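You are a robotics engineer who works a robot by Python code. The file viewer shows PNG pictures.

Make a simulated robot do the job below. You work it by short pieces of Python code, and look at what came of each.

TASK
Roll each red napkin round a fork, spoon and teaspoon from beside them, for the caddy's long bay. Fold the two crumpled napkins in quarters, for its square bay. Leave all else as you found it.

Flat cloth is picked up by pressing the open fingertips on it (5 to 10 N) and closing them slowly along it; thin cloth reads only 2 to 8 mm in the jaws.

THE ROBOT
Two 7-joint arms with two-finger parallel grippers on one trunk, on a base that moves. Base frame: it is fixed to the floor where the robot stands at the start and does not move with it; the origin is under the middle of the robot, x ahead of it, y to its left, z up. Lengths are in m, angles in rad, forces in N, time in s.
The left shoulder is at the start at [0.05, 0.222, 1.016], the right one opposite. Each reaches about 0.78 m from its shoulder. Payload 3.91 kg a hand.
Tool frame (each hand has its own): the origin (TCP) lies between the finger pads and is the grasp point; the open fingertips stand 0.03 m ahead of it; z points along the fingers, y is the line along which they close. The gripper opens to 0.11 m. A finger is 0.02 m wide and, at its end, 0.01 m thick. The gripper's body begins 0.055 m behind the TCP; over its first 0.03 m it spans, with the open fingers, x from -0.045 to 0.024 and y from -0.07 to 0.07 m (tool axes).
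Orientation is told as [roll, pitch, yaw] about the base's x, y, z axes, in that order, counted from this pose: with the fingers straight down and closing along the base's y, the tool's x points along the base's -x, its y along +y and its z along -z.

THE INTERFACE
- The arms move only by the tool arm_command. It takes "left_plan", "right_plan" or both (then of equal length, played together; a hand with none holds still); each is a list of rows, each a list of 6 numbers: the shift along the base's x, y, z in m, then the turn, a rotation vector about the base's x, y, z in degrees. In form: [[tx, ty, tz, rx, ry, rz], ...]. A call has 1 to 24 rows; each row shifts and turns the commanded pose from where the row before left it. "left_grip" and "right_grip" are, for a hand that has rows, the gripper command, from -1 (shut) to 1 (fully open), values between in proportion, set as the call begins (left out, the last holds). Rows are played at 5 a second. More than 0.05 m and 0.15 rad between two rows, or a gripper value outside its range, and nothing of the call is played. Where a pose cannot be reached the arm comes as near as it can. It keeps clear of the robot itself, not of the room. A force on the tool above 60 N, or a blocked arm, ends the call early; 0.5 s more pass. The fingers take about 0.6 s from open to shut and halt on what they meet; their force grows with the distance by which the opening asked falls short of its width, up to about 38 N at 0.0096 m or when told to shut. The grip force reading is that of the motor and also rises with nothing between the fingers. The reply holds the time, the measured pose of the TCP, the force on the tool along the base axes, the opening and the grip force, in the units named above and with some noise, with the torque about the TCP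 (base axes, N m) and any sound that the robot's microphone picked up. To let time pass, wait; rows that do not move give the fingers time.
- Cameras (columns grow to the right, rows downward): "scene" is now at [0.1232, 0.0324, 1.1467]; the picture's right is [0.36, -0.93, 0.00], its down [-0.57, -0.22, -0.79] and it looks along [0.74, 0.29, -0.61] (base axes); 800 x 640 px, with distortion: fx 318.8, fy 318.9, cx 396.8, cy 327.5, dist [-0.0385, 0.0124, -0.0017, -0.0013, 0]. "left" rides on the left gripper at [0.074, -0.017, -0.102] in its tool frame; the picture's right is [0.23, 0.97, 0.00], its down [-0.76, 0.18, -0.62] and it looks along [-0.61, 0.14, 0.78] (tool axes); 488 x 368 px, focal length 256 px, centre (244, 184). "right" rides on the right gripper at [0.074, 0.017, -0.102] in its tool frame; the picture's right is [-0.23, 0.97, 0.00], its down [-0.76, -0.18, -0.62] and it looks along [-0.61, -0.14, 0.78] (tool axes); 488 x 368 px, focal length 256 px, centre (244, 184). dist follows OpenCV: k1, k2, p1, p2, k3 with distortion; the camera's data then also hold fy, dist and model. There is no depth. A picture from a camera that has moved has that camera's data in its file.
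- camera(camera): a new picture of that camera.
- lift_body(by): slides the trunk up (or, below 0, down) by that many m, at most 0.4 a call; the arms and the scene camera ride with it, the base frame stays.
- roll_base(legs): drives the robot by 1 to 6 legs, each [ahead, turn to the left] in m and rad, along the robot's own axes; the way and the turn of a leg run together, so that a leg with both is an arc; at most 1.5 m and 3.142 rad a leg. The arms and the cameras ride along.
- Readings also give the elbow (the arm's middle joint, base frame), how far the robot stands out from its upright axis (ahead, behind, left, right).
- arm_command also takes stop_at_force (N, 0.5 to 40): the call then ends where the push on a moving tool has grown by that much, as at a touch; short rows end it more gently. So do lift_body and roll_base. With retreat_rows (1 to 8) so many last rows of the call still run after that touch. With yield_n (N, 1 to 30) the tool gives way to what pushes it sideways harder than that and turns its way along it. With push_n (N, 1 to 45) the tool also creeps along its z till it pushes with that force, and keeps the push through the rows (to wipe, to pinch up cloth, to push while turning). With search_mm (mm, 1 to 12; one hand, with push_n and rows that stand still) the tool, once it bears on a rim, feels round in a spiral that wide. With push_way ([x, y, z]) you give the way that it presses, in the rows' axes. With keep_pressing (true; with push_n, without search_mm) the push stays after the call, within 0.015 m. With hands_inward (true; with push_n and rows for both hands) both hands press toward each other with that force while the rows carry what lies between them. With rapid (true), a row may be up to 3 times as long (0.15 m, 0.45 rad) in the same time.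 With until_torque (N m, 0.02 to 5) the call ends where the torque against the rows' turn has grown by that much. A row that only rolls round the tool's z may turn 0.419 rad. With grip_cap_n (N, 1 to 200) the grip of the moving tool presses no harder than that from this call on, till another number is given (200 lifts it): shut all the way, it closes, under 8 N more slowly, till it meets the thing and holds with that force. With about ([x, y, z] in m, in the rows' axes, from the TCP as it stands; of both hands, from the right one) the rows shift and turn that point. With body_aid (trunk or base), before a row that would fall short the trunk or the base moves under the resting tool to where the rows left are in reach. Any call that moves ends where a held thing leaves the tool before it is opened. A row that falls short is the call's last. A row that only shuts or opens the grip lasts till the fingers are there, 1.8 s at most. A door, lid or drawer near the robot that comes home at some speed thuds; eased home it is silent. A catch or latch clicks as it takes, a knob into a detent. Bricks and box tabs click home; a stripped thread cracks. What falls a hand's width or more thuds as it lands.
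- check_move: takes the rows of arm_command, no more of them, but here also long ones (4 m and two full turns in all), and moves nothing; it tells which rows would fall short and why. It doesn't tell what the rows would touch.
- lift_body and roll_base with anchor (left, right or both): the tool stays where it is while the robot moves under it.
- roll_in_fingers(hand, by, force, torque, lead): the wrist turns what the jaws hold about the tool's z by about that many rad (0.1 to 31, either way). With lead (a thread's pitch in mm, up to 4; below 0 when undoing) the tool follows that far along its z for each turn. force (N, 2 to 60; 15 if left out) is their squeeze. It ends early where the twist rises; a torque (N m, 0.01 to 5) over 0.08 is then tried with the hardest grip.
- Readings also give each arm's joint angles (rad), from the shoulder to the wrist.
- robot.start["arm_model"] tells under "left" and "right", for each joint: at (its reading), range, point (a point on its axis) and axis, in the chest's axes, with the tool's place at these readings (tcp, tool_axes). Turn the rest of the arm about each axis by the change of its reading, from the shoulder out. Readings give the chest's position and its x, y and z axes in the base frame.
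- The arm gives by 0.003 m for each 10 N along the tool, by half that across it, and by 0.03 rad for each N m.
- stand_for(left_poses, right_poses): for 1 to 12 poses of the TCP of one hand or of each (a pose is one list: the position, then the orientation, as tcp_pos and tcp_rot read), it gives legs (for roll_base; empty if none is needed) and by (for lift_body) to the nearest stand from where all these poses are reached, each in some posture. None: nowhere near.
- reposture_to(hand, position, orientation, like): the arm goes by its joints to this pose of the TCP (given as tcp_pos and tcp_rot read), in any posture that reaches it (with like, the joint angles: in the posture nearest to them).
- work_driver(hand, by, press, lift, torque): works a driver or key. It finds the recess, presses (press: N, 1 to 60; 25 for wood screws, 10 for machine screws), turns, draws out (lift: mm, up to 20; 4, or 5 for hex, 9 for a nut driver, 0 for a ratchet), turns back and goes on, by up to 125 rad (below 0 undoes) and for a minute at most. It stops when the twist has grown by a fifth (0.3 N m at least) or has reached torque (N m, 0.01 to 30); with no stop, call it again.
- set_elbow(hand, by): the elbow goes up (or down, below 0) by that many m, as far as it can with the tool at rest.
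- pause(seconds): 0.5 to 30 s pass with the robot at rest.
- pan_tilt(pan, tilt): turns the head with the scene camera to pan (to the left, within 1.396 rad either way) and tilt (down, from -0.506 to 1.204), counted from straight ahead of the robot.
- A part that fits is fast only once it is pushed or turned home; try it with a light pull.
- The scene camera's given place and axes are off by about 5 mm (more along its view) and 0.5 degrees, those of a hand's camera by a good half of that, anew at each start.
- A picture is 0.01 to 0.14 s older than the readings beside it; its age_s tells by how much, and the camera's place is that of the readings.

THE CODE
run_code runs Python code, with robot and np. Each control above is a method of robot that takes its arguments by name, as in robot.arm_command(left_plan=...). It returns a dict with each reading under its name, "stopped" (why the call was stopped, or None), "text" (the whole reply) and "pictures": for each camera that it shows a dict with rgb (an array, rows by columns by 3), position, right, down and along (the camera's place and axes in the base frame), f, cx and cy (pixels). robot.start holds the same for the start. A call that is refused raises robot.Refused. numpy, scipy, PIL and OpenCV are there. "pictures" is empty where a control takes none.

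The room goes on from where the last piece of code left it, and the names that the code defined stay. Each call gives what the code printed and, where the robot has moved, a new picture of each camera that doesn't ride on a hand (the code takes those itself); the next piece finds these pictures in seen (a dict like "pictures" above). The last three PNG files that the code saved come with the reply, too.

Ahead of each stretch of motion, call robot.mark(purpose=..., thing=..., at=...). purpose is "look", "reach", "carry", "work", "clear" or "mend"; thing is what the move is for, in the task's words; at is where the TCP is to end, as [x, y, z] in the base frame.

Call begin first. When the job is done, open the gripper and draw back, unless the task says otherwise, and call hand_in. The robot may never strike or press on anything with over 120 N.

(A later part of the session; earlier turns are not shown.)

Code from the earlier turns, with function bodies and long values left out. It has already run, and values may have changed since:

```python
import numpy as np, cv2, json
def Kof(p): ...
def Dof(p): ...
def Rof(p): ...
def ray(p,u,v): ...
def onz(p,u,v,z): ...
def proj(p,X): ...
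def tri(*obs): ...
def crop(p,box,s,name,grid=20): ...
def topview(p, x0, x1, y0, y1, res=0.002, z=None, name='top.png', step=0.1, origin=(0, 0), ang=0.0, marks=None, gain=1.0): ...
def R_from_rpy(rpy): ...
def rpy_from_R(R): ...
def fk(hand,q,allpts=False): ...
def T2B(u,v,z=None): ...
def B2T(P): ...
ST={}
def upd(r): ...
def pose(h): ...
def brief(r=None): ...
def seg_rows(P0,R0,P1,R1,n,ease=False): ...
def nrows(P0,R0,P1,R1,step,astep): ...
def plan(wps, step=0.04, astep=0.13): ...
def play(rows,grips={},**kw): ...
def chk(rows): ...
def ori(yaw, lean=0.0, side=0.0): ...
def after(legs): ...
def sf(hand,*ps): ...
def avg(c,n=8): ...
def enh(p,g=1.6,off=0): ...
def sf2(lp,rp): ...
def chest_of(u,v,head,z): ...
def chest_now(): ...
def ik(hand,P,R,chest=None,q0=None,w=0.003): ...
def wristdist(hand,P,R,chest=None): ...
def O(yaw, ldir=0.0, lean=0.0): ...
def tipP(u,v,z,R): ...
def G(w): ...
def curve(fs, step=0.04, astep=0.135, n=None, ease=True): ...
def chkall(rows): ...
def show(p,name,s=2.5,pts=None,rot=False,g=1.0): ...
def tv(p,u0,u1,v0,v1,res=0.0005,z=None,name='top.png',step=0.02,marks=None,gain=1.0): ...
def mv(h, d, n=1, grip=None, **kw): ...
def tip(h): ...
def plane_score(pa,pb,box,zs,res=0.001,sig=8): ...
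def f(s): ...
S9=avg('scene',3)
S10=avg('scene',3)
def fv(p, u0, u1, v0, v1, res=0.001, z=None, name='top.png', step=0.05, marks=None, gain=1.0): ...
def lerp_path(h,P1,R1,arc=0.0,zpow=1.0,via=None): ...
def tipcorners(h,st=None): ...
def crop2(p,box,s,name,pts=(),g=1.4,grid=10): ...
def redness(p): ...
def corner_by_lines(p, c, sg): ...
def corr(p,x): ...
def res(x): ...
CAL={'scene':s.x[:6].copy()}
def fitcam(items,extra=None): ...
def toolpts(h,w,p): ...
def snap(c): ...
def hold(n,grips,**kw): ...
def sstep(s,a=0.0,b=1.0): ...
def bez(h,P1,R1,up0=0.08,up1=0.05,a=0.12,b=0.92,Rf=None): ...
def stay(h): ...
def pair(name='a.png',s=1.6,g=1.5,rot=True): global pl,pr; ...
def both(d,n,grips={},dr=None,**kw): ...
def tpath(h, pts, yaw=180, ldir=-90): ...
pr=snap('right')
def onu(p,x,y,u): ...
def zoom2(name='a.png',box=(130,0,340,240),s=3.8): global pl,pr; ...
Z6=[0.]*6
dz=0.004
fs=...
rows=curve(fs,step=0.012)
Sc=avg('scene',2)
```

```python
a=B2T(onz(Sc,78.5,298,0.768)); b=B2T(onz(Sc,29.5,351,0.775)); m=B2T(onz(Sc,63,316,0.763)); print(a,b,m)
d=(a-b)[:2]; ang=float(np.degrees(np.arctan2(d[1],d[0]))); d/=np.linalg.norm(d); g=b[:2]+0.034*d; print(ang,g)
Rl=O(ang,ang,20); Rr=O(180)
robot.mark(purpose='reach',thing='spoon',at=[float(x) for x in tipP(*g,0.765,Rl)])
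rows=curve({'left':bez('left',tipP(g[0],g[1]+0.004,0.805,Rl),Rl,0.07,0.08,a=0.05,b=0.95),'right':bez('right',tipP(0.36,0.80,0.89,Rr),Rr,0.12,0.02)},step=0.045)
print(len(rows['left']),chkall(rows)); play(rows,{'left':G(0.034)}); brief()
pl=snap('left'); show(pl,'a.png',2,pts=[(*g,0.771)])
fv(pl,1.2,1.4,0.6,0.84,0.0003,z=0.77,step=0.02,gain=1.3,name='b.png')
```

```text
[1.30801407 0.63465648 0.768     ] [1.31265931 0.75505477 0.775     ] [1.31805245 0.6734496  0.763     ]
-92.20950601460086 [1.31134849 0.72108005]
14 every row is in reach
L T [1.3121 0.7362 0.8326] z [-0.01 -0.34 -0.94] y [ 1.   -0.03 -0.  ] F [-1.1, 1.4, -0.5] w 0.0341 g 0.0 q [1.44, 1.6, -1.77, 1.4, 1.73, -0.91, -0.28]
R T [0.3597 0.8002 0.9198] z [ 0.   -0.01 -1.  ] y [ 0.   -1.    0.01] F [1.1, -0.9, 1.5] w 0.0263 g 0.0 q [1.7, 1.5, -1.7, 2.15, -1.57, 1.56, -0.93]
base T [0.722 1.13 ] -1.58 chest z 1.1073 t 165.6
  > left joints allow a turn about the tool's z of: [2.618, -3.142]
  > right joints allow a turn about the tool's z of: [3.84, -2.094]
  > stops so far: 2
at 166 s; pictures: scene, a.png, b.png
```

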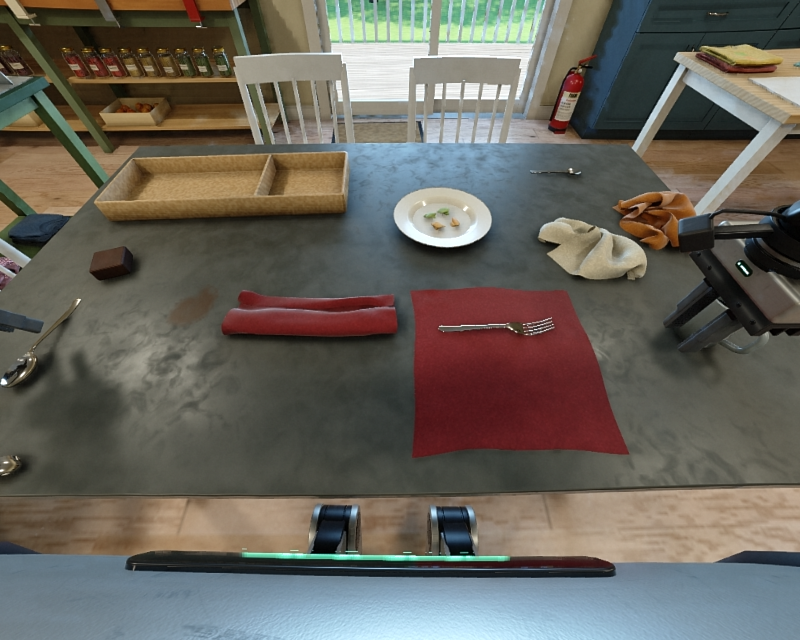

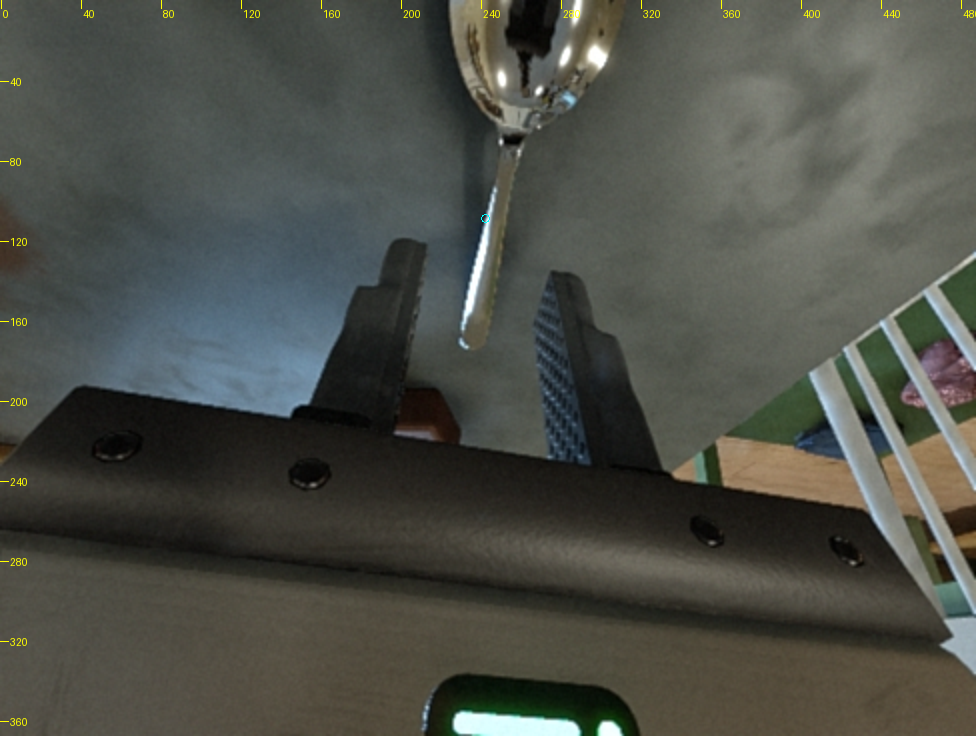

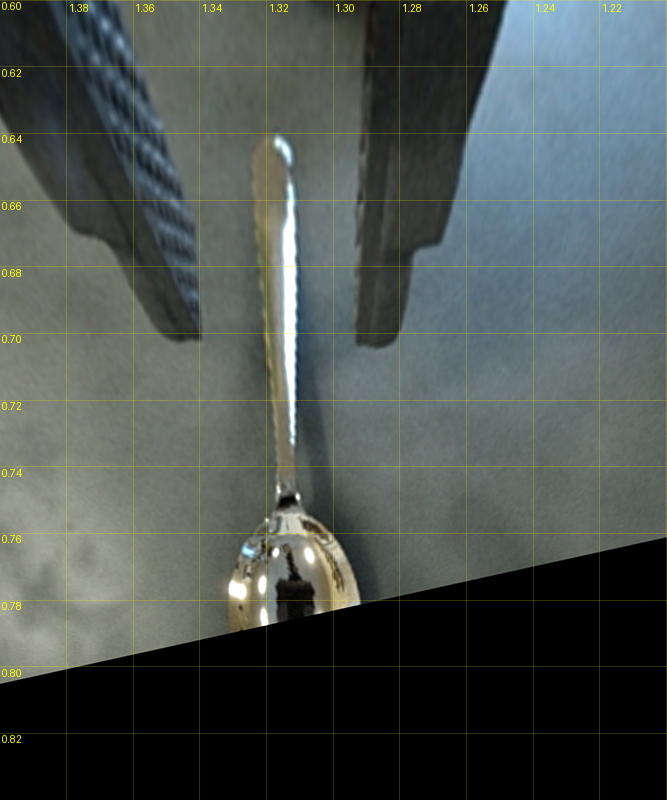

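```python
S12=avg('scene',3)
ang=-87.5; Rl=O(ang,ang,20); g=(1.3148,0.722)
play(plan({'left':[(tipP(*g,0.78,Rl),Rl),(tipP(*g,0.765,Rl),Rl)]},step=[0.014,0.008])); hold(2,{'left':-1},grip_cap_n=25); print(tip('left'),ST['left_width'],ST['left_finger_force'])
assert 0.004<ST['left_width']<0.012
Rl=O(180,180,20)
robot.mark(purpose='carry',thing='spoon',at=[float(x) for x in tipP(0.536,0.72,0.768,Rl)])
rows=curve({'left':bez('left',tipP(0.536,0.72,0.797,Rl),Rl,0.13,0.10,a=0.1,b=0.8)},step=0.047)
print(len(rows['left']),chkall(rows)); play(rows); brief()
pl=snap('left'); show(pl,'a.png',2)
fv(pl,0.42,0.66,0.64,0.78,0.0003,z=0.77,step=0.02,gain=1.3,name='b.png')
fv(S12,0.36,0.72,0.58,0.93,0.0005,z=0.766,step=0.02,gain=1.3)
```

```text
[1.31413608 0.72160372 0.7648086 ] 0.0062 32.0
19 every row is in reach
L T [0.5455 0.7207 0.8251] z [-0.34 -0.01 -0.94] y [-0.   -1.    0.01] F [1.7, 0.7, -0.8] w 0.0062 g 31.7 q [1.4, -0.12, -1.73, 1.25, 1.52, -1.04, -0.19]
R T [0.3602 0.7998 0.9197] z [-0. -0. -1.] y [-0. -1.  0.] F [1.4, -1.1, 0.5] w 0.0263 g 0.0 q [1.6, 1.49, -1.6, 2.15, -1.57, 1.57, -0.92]
base T [0.722 1.13 ] -1.58 chest z 1.1099 t 172.9
  > left joints allow a turn about the tool's z of: [2.793, -3.142]
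  > stops so far: 2
at 173 s; pictures: scene, a.png, b.png, top.png
```

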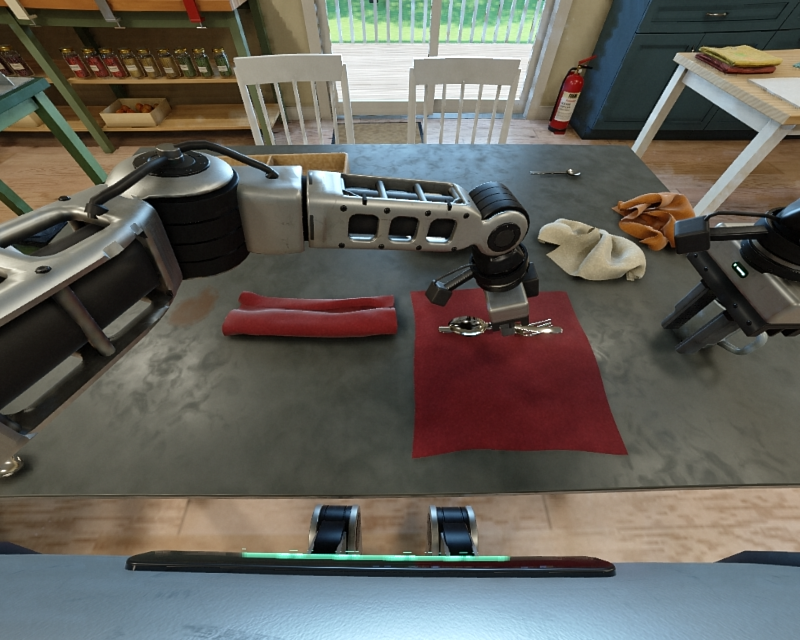

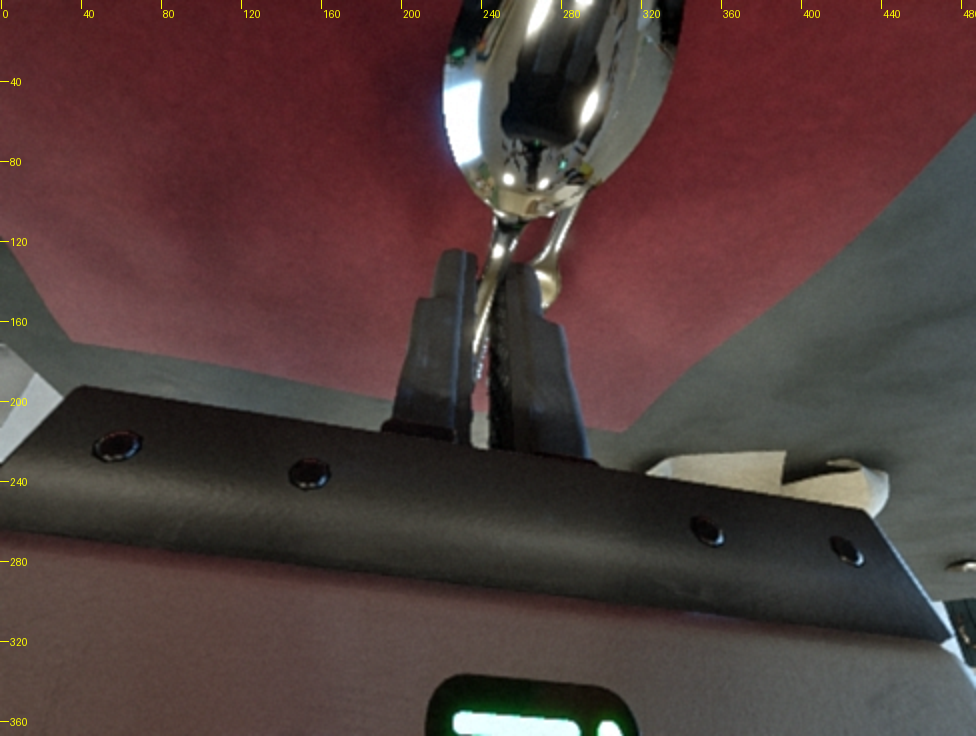

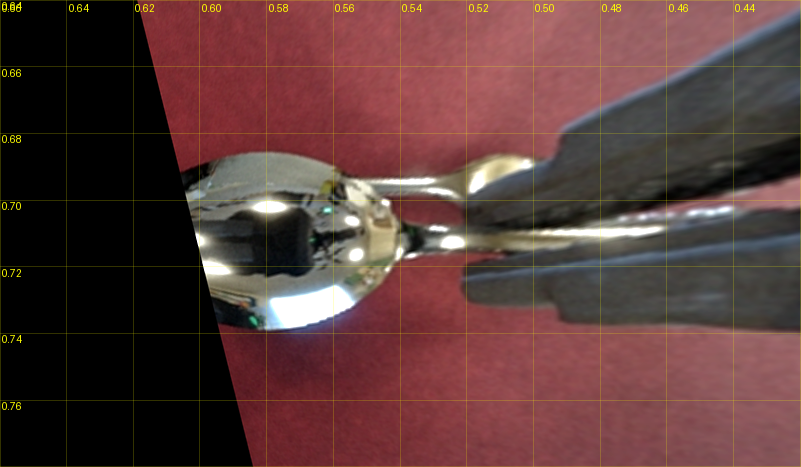

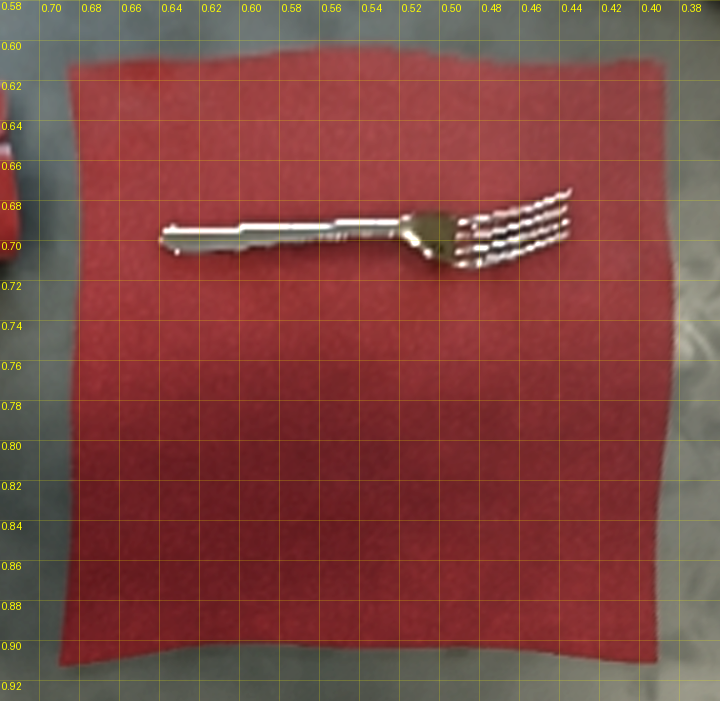

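```python
Rl=O(180,180,20)
play(plan({'left':[(tipP(0.540,0.7195,0.778,Rl),Rl),(tipP(0.540,0.7195,0.768,Rl),Rl)]},step=[0.012,0.006])); hold(2,{'left':G(0.014)}); print(tip('left'),ST['left_ft_force'])
S9c=corr(S9,CAL['scene']); S10c=corr(S10,CAL['scene'])
print(B2T(onz(S10c,55,471,0.767)),B2T(onz(S10c,19,473.5,0.769)),B2T(onz(S9c,510,125,0.764)),B2T(onz(S9c,522,143,0.764)))
g=(1.285,0.924)
robot.mark(purpose='reach',thing='teaspoon',at=[float(x) for x in tipP(*g,0.765,Rl)])
rows=curve({'left':bez('left',tipP(*g,0.805,Rl),Rl,0.15,0.08)},step=0.047)
print(len(rows['left']),chkall(rows)); play(rows); brief()
pl=snap('left'); show(pl,'a.png',2,pts=[(*g,0.768)])
fv(pl,1.18,1.4,0.85,0.99,0.0003,z=0.766,step=0.02,gain=1.3,name='b.png')
```

```text
[0.54056397 0.71899194 0.76808814] [2.2, 2.8, -0.8]
[1.21427156 0.92647614 0.767     ] [1.2622587  0.93039295 0.769     ] [1.36068068 0.93347978 0.764     ] [1.22343071 0.92048441 0.764     ]
19 every row is in reach
L T [1.2953 0.9239 0.8335] z [-0.35  0.   -0.94] y [-0. -1.  0.] F [1.6, 0.1, -1.2] w 0.0142 g 0.0 q [1.6, 1.94, -1.92, 1.49, 1.91, -1.42, -2.08]
R T [0.3602 0.7999 0.9196] z [-0. -0. -1.] y [-0. -1.  0.] F [-1.8, -1.8, 0.5] w 0.0263 g 0.1 q [1.6, 1.49, -1.61, 2.15, -1.57, 1.56, -0.92]
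base T [0.722 1.13 ] -1.58 chest z 1.1107 t 179.0
  > left joints allow a turn about the tool's z of: [0.873, -5.236]
  > stops so far: 2
at 179 s; pictures: scene, a.png, b.png
```

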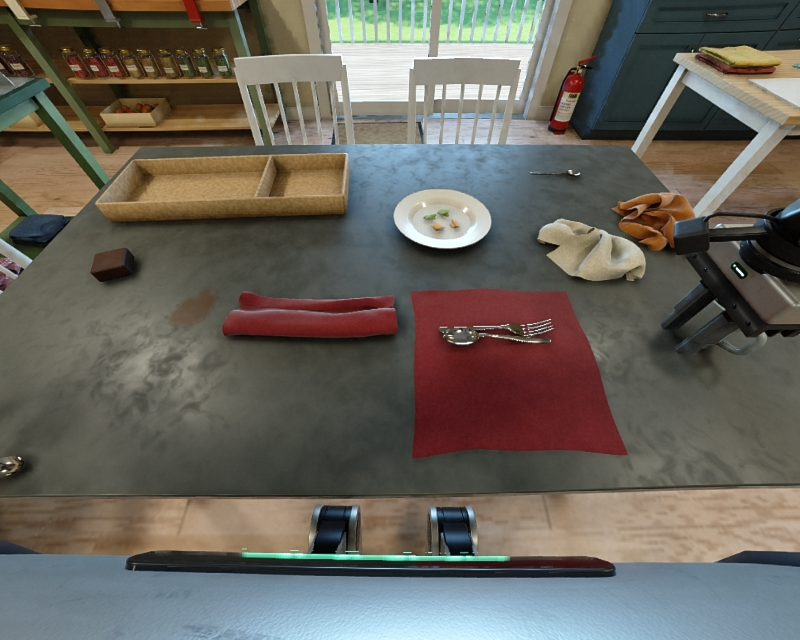

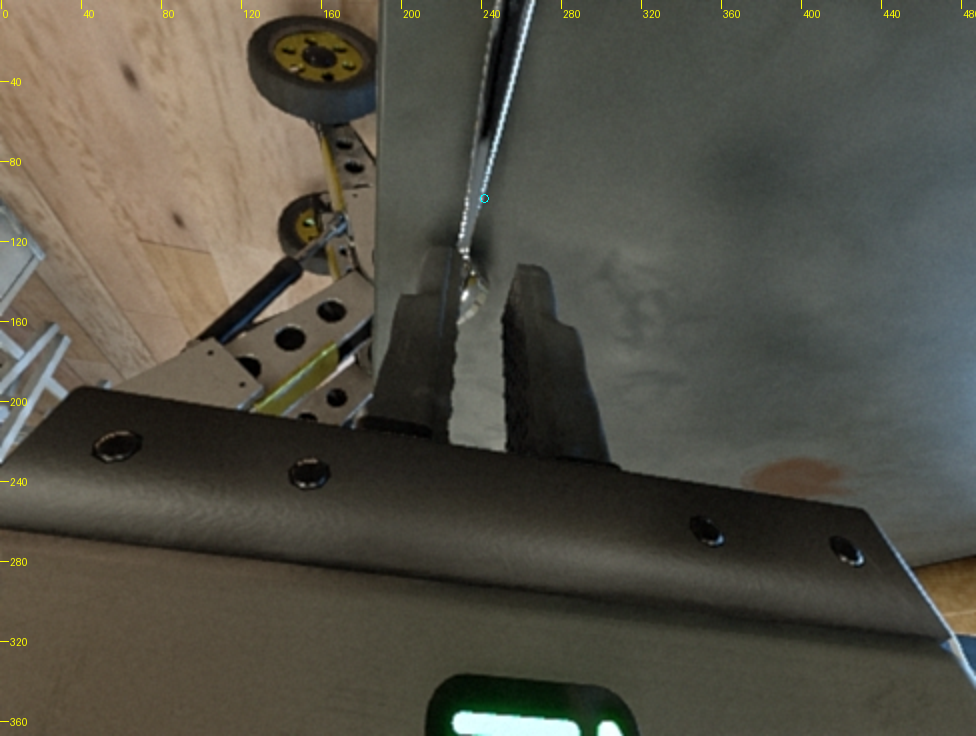

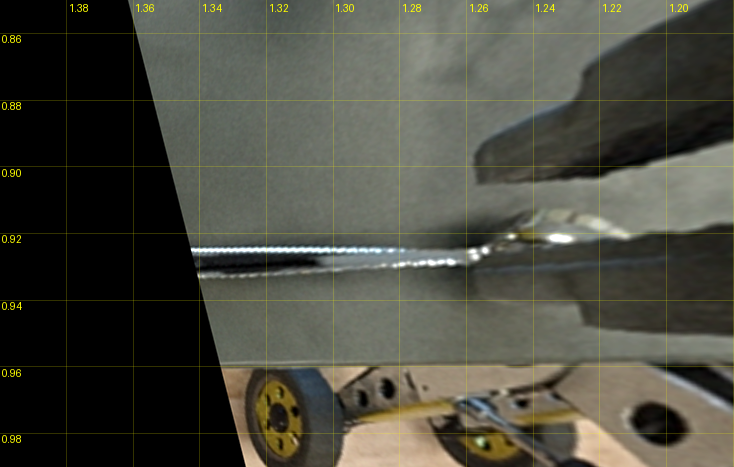

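```python
S13=avg('scene',3)
Rl=O(181.3,181.3,20); g=(1.277,0.9272)
play(plan({'left':[(tipP(*g,0.78,Rl),Rl),(tipP(*g,0.7645,Rl),Rl)]},step=[0.013,0.008]),{'left':G(0.026)}); print(ST['left_ft_force']); hold(2,{'left':-1},grip_cap_n=25); print(tip('left'),ST['left_width'],ST['left_finger_force'])
assert 0.003<ST['left_width']<0.012
Rl=O(180,180,20)
robot.mark(purpose='carry',thing='teaspoon',at=[float(x) for x in tipP(0.512,0.708,0.783,Rl)])
rows=curve({'left':bez('left',tipP(0.512,0.708,0.798,Rl),Rl,0.13,0.10)},step=0.047)
print(len(rows['left']),chkall(rows)); play(rows); brief()
pl=snap('left'); show(pl,'a.png',2)
fv(pl,0.42,0.66,0.64,0.78,0.0003,z=0.772,step=0.02,gain=1.3,name='b.png')
fv(S13,0.40,0.68,0.64,0.78,0.0003,z=0.77,step=0.02,gain=1.3)
```

```text
[1.5, 0.5, -0.9]
[1.27719598 0.92706785 0.76453748] 0.0046 37.6
19 every row is in reach
L T [0.5217 0.7085 0.8261] z [-0.34 -0.   -0.94] y [ 0.01 -1.    0.  ] F [-0.9, 1.8, -1.5] w 0.0048 g 23.9 q [1.4, -0.22, -1.72, 1.08, 1.57, -1.05, -0.27]
R T [0.36   0.7996 0.9194] z [-0. -0. -1.] y [ 0. -1.  0.] F [0.4, -1.2, -0.6] w 0.0263 g 0.0 q [1.61, 1.49, -1.61, 2.15, -1.57, 1.57, -0.92]
base T [0.722 1.13 ] -1.58 chest z 1.1099 t 186.1
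  > left joints allow a turn about the tool's z of: [2.618, -3.316]
  > stops so far: 2
at 186 s; pictures: scene, a.png, b.png, top.png
```

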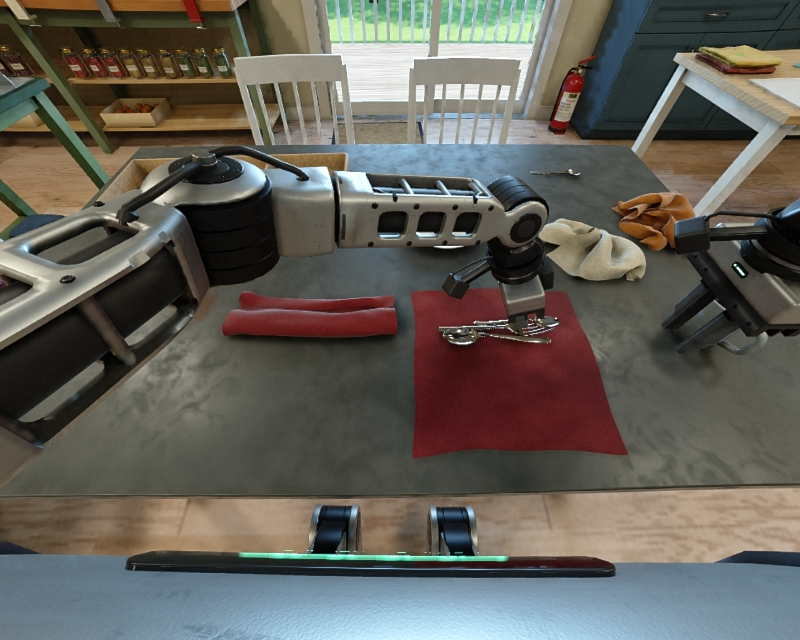

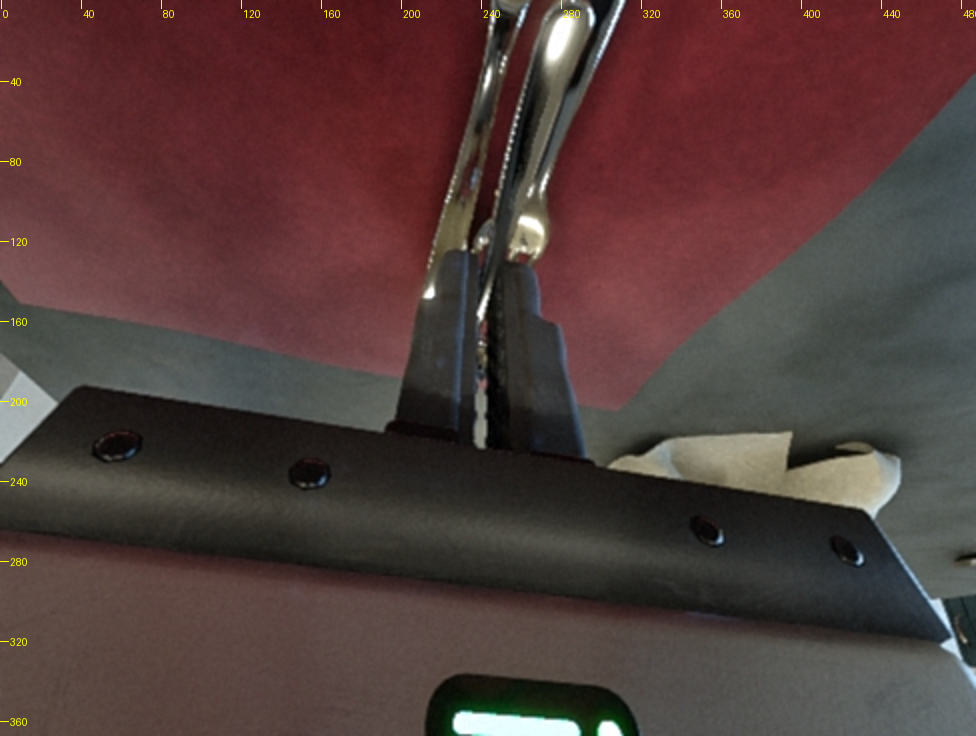

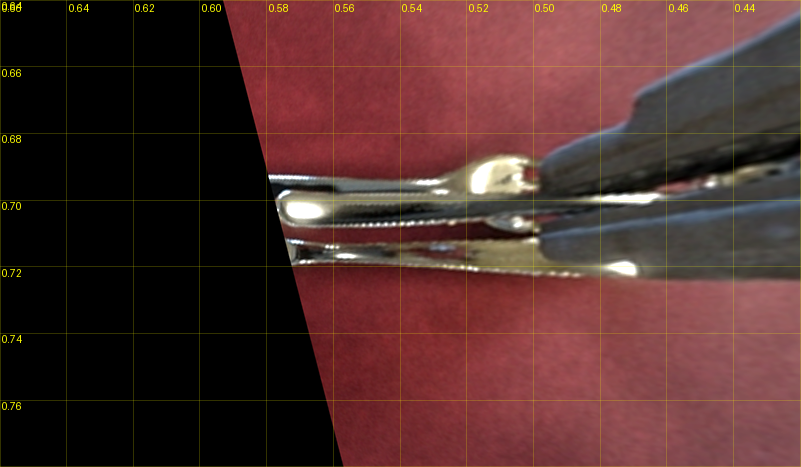

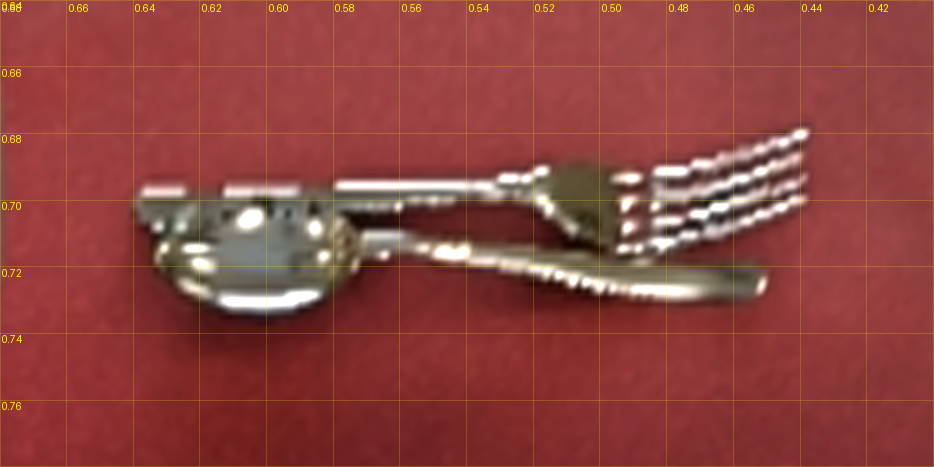

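```python
Rl=O(180,180,20)
play(plan({'left':[(tipP(0.511,0.7065,0.783,Rl),Rl)]},step=0.007)); hold(2,{'left':G(0.016)}); print(tip('left'),ST['left_ft_force'])
Rv=O(180,-90,-0.3); W=0.055
robot.mark(purpose='reach',thing='red napkin',at=[float(x) for x in tipP(0.66,0.63,0.761,Rv)])
rows=curve({'left':bez('left',tipP(0.66,0.63,0.785,Rv),Rv,0.09,0.05,a=0.2),'right':bez('right',tipP(0.413,0.63,0.785,Rv),Rv,0.0,[-0.02,0.02,0.07])},step=0.03)
print(len(rows['left']),chkall(rows))
play(rows,{'right':G(W)}); brief()
pair(); Sc=avg('scene',2); fv(Sc,0.36,0.72,0.56,0.93,0.0005,z=0.766,step=0.02,gain=1.3)
```

```text
[0.5116683  0.70631123 0.78282918] [-0.1, 1.2, -0.6]
10 every row is in reach
L T [0.6596 0.6298 0.8142] z [ 0.  0. -1.] y [-0. -1. -0.] F [2.2, 0.3, 0.1] w 0.0159 g 0.1 q [1.44, -0.09, -1.77, 0.93, 1.58, -1.35, -0.52]
R T [0.4131 0.6298 0.8142] z [ 0.  0. -1.] y [-0. -1. -0.] F [-1.2, -0.3, 2.0] w 0.0553 g 0.0 q [1.39, 0.86, -1.65, 1.4, -1.65, 1.35, -1.02]
base T [0.722 1.13 ] -1.58 chest z 1.1098 t 190.2
  > left joints allow a turn about the tool's z of: [2.443, -3.491]
  > right joints allow a turn about the tool's z of: [4.014, -1.92]
  > stops so far: 2
at 190 s; pictures: scene, a.png, top.png
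```

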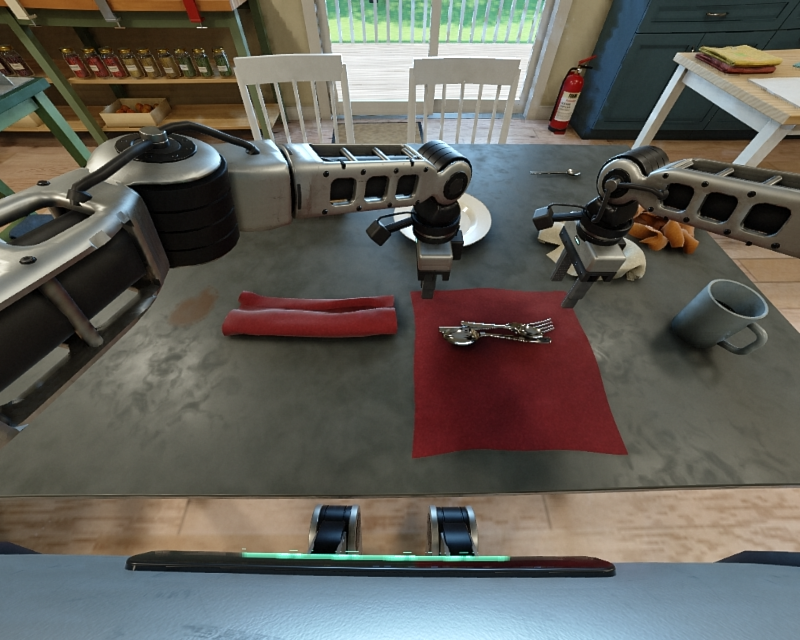

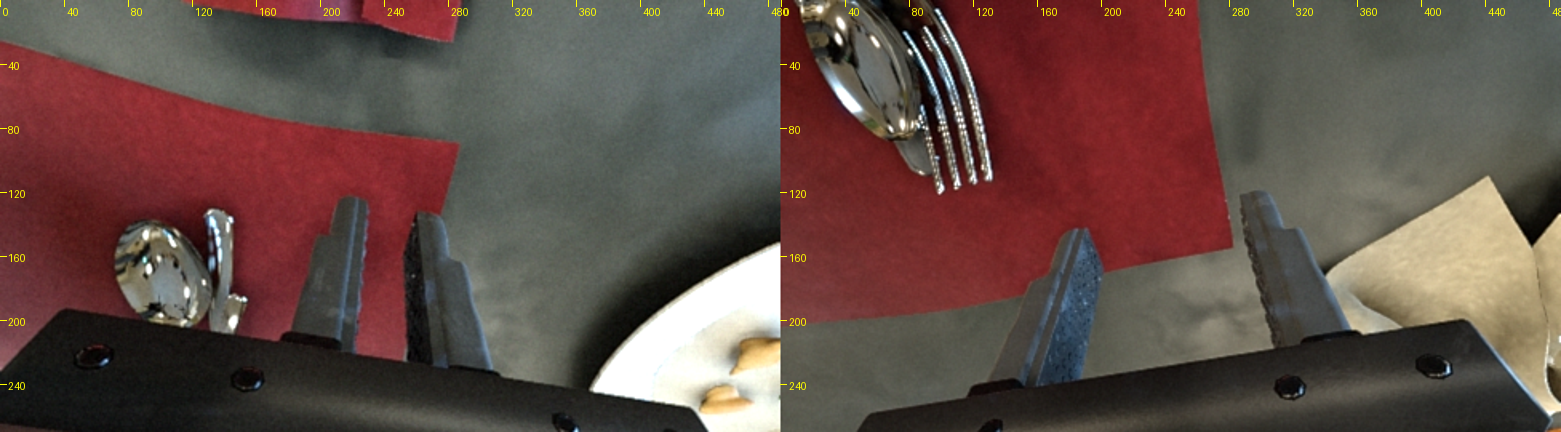

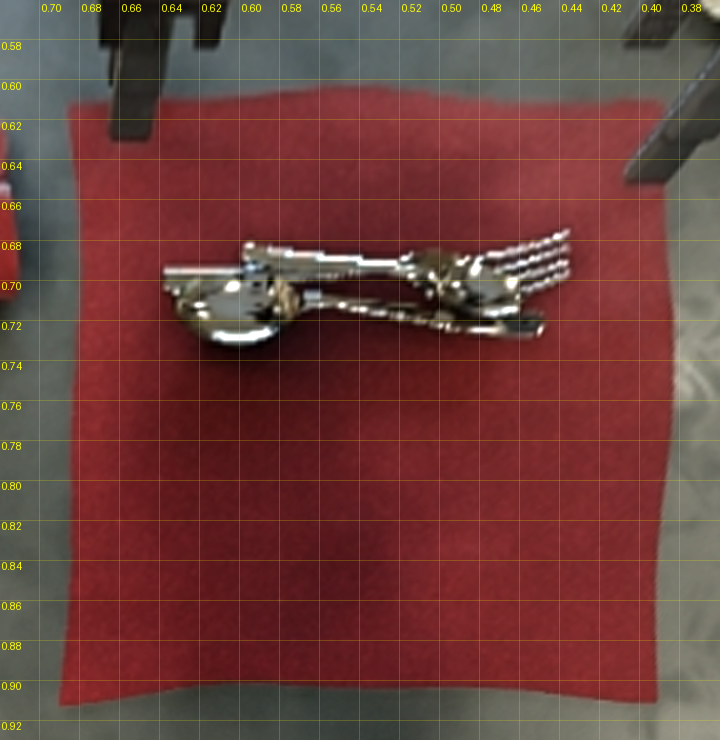

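```python
eL=B2T(onz(pl,278,130,0.761)); eR=B2T(onz(pr,278,122,0.761)); print(eL,eR)
vL=eL[1]-0.005+W/2; vR=eR[1]-0.005+W/2
rows=plan({'left':[(tipP(0.66,vL,0.772,Rv),Rv),(tipP(0.66,vL,0.7615,Rv),Rv)],'right':[(tipP(0.413,vR,0.772,Rv),Rv),(tipP(0.413,vR,0.762,Rv),Rv)]},step=[0.007,0.006])
play(rows,{'left':G(W),'right':G(W)})
robot.mark(purpose='work',thing='red napkin',at=[float(x) for x in tipP(0.66,0.72,0.775,O(180,-90,38))])
play({'left':[Z6]*3,'right':[Z6]*3},push_n=7); print(tip('left'),tip('right'),ST['left_ft_force'],ST['right_ft_force'],ST['time_s'])
both([0,0.008,0],13,{'left':-1,'right':-1},push_n=7,grip_cap_n=7.5); print(ST['left_width'],ST['right_width'])
hold(3,{'left':-1,'right':-1},grip_cap_n=20); brief()
zoom2(box=(100,0,360,240),s=3.0); Sc=avg('scene',2); fv(Sc,0.36,0.72,0.56,0.93,0.0005,z=0.766,step=0.02,gain=1.3)
```

```text
[0.66229538 0.60337623 0.761     ] [0.41199842 0.60600559 0.761     ]
[0.65951612 0.62588054 0.76000127] [0.41269963 0.62893645 0.7611003 ] [2.2, 0.9, 7.7] [-0.9, -0.3, 6.6] 192.4
0.0126 0.0133
L T [0.6596 0.6325 0.7904] z [ 0.  0. -1.] y [ 0. -1.  0.] F [0.5, 0.2, 8.4] w 0.0114 g 17.2 q [1.4, -0.11, -1.81, 0.9, 1.58, -1.3, -0.53]
R T [0.4136 0.6352 0.7918] z [ 0. -0. -1.] y [-0. -1.  0.] F [0.9, -2.1, 9.5] w 0.0114 g 18.3 q [1.34, 0.86, -1.65, 1.4, -1.68, 1.29, -1.02]
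base T [0.722 1.13 ] -1.58 chest z 1.1107 t 199.6
  > left_mean force: [1.03, -0.05, 7.63]
  > right_mean force: [0.2, -2.56, 8.34]
  > left joints allow a turn about the tool's z of: [2.443, -3.491]
  > right joints allow a turn about the tool's z of: [4.014, -1.92]
  > stops so far: 2
at 200 s; pictures: scene, a.png, top.png
```

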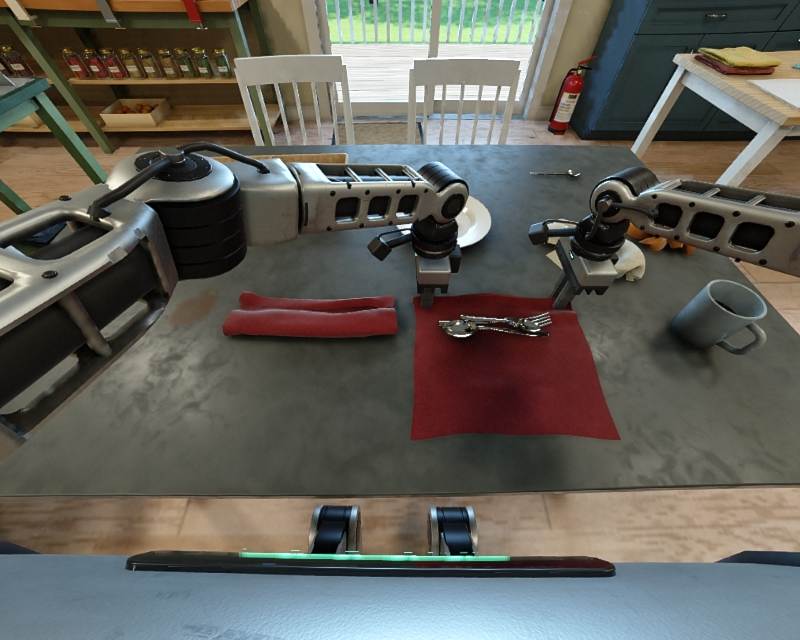

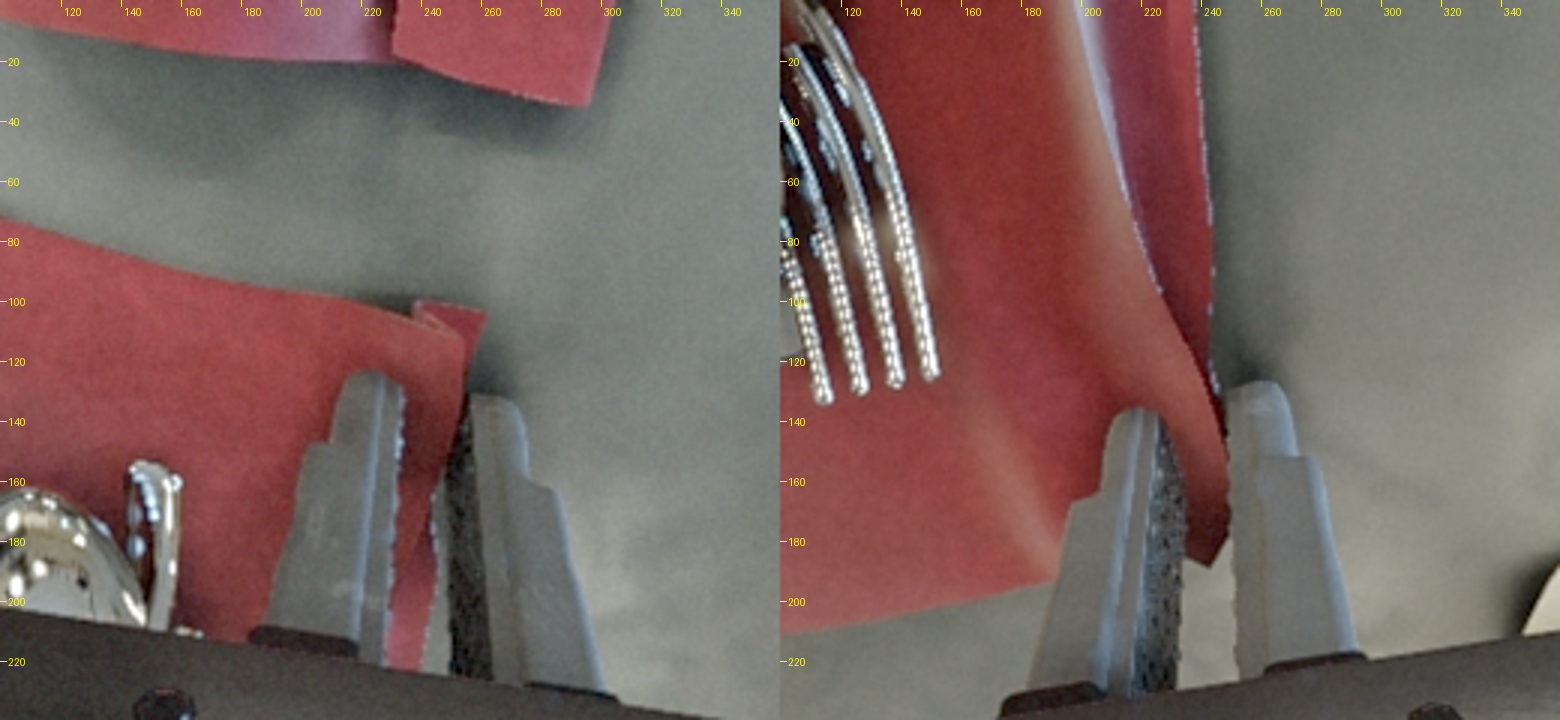

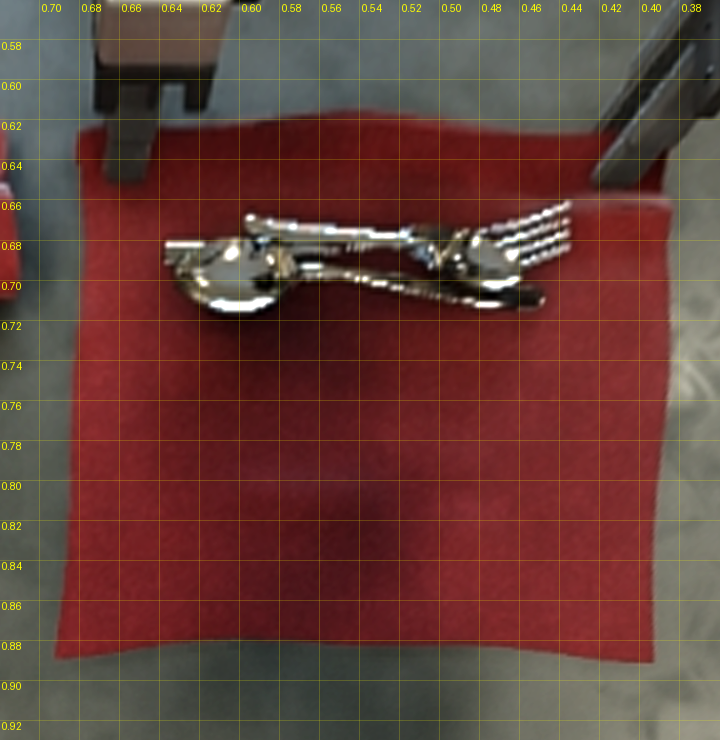

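```python
both([0,0,0.006],3,{'left':-1,'right':-1},grip_cap_n=36); brief(); print(tip('left'),tip('right'))
zoom2(box=(100,0,360,240),s=3.0)
```

```text
L T [0.6596 0.6338 0.794 ] z [-0. -0. -1.] y [ 0. -1.  0.] F [-0.1, 0.5, 5.2] w 0.0026 g 7.7 q [1.41, -0.1, -1.8, 0.93, 1.57, -1.3, -0.51]
R T [0.4147 0.6359 0.7954] z [ 0.01  0.   -1.  ] y [-0. -1. -0.] F [1.1, -2.3, 2.6] w 0.002 g 34.3 q [1.35, 0.86, -1.65, 1.4, -1.67, 1.3, -1.02]
base T [0.722 1.13 ] -1.58 chest z 1.1104 t 200.5
  > left joints allow a turn about the tool's z of: [2.443, -3.491]
  > right joints allow a turn about the tool's z of: [4.014, -1.92]
  > stops so far: 2
[0.65953937 0.63370758 0.76400012] [0.41497795 0.63592236 0.76540127]
at 201 s; pictures: scene, a.png
```

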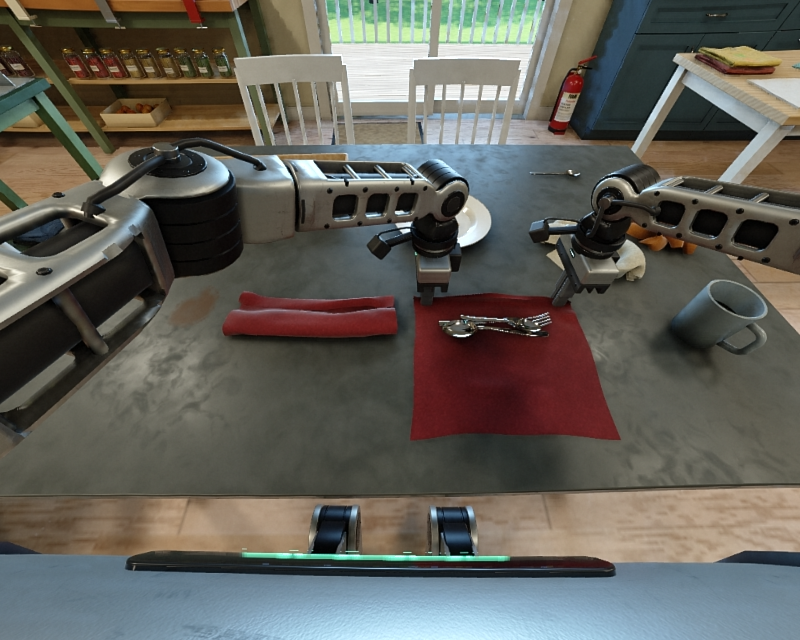

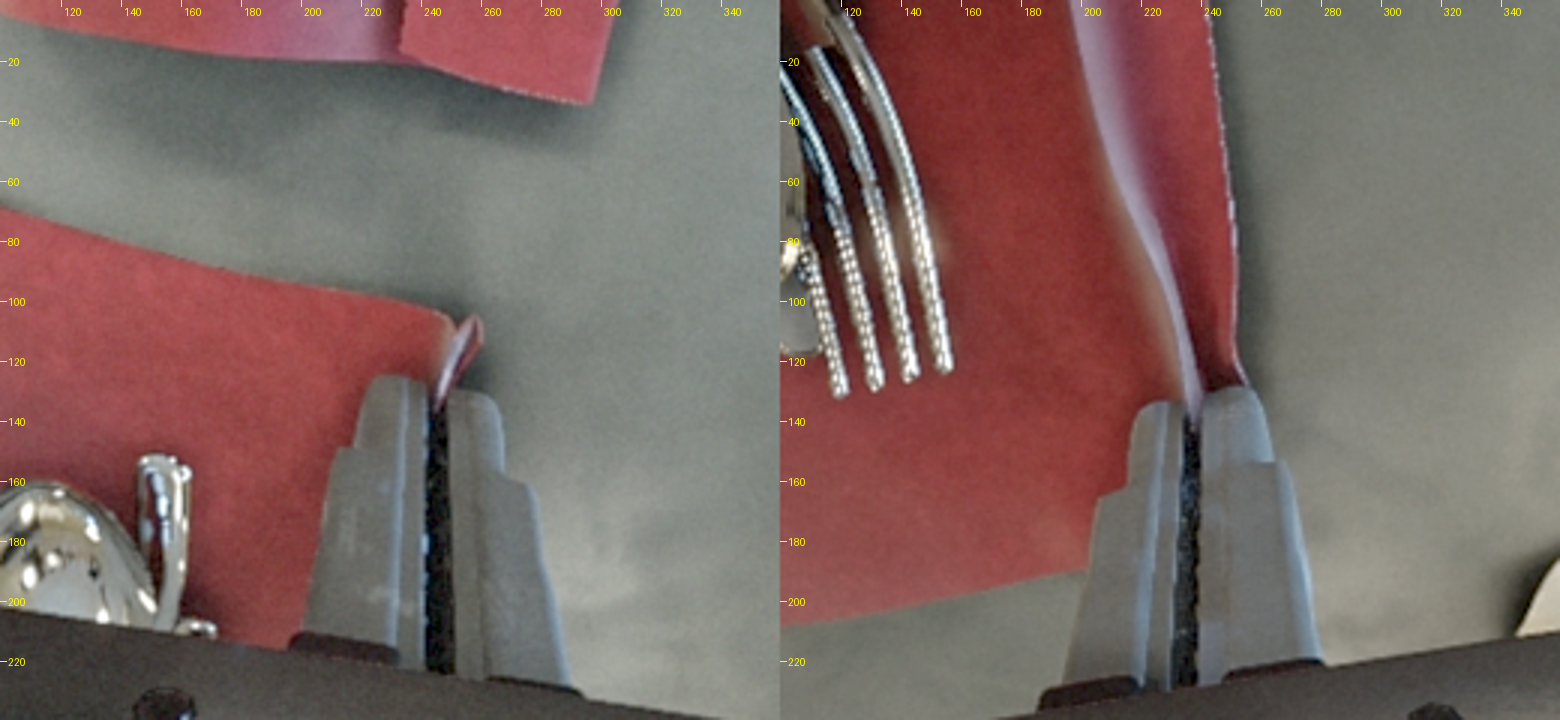

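```python
fs={'left':tpath('left',[(0.661,0.646,0.790,6),(0.661,0.668,0.810,15),(0.661,0.692,0.808,24),(0.661,0.712,0.795,32),(0.661,0.724,0.779,38)]),
    'right':tpath('right',[(0.412,0.647,0.790,6),(0.412,0.667,0.810,15),(0.412,0.691,0.809,24),(0.412,0.711,0.796,32),(0.412,0.723,0.779,38)])}
rows=curve(fs,step=0.011,astep=0.1); print(len(rows['left']),chkall(rows)); play(rows,grip_cap_n=25); brief(); print(tip('left'),tip('right'))
zoom2(box=(100,0,360,240),s=3.0); Sc=avg('scene',2); crop(enh(Sc,1.4),(380,250,640,460),5,'b.png')
```

```text
15 every row is in reach
L T [0.6605 0.742  0.8014] z [-0.01 -0.61 -0.79] y [-0.   -0.79  0.61] F [-2.6, 2.6, -1.1] w 0.0023 g 23.3 q [1.55, -0.07, -2.1, 1.82, 0.79, -1.38, 0.59]
R T [0.4125 0.7422 0.8014] z [ 0.   -0.62 -0.79] y [ 0.   -0.79  0.62] F [3.3, -0.2, 2.9] w 0.0021 g 23.6 q [1.1, 1.39, -1.73, 2.26, -2.77, 0.88, -0.22]
base T [0.722 1.13 ] -1.58 chest z 1.1096 t 204.3
  > left joints allow a turn about the tool's z of: [3.84, -3.491]
  > right joints allow a turn about the tool's z of: [3.316, -2.967]
  > stops so far: 2
[0.66028601 0.72373972 0.77757236] [0.41261562 0.72366172 0.77779254]
at 204 s; pictures: scene, a.png, b.png
```

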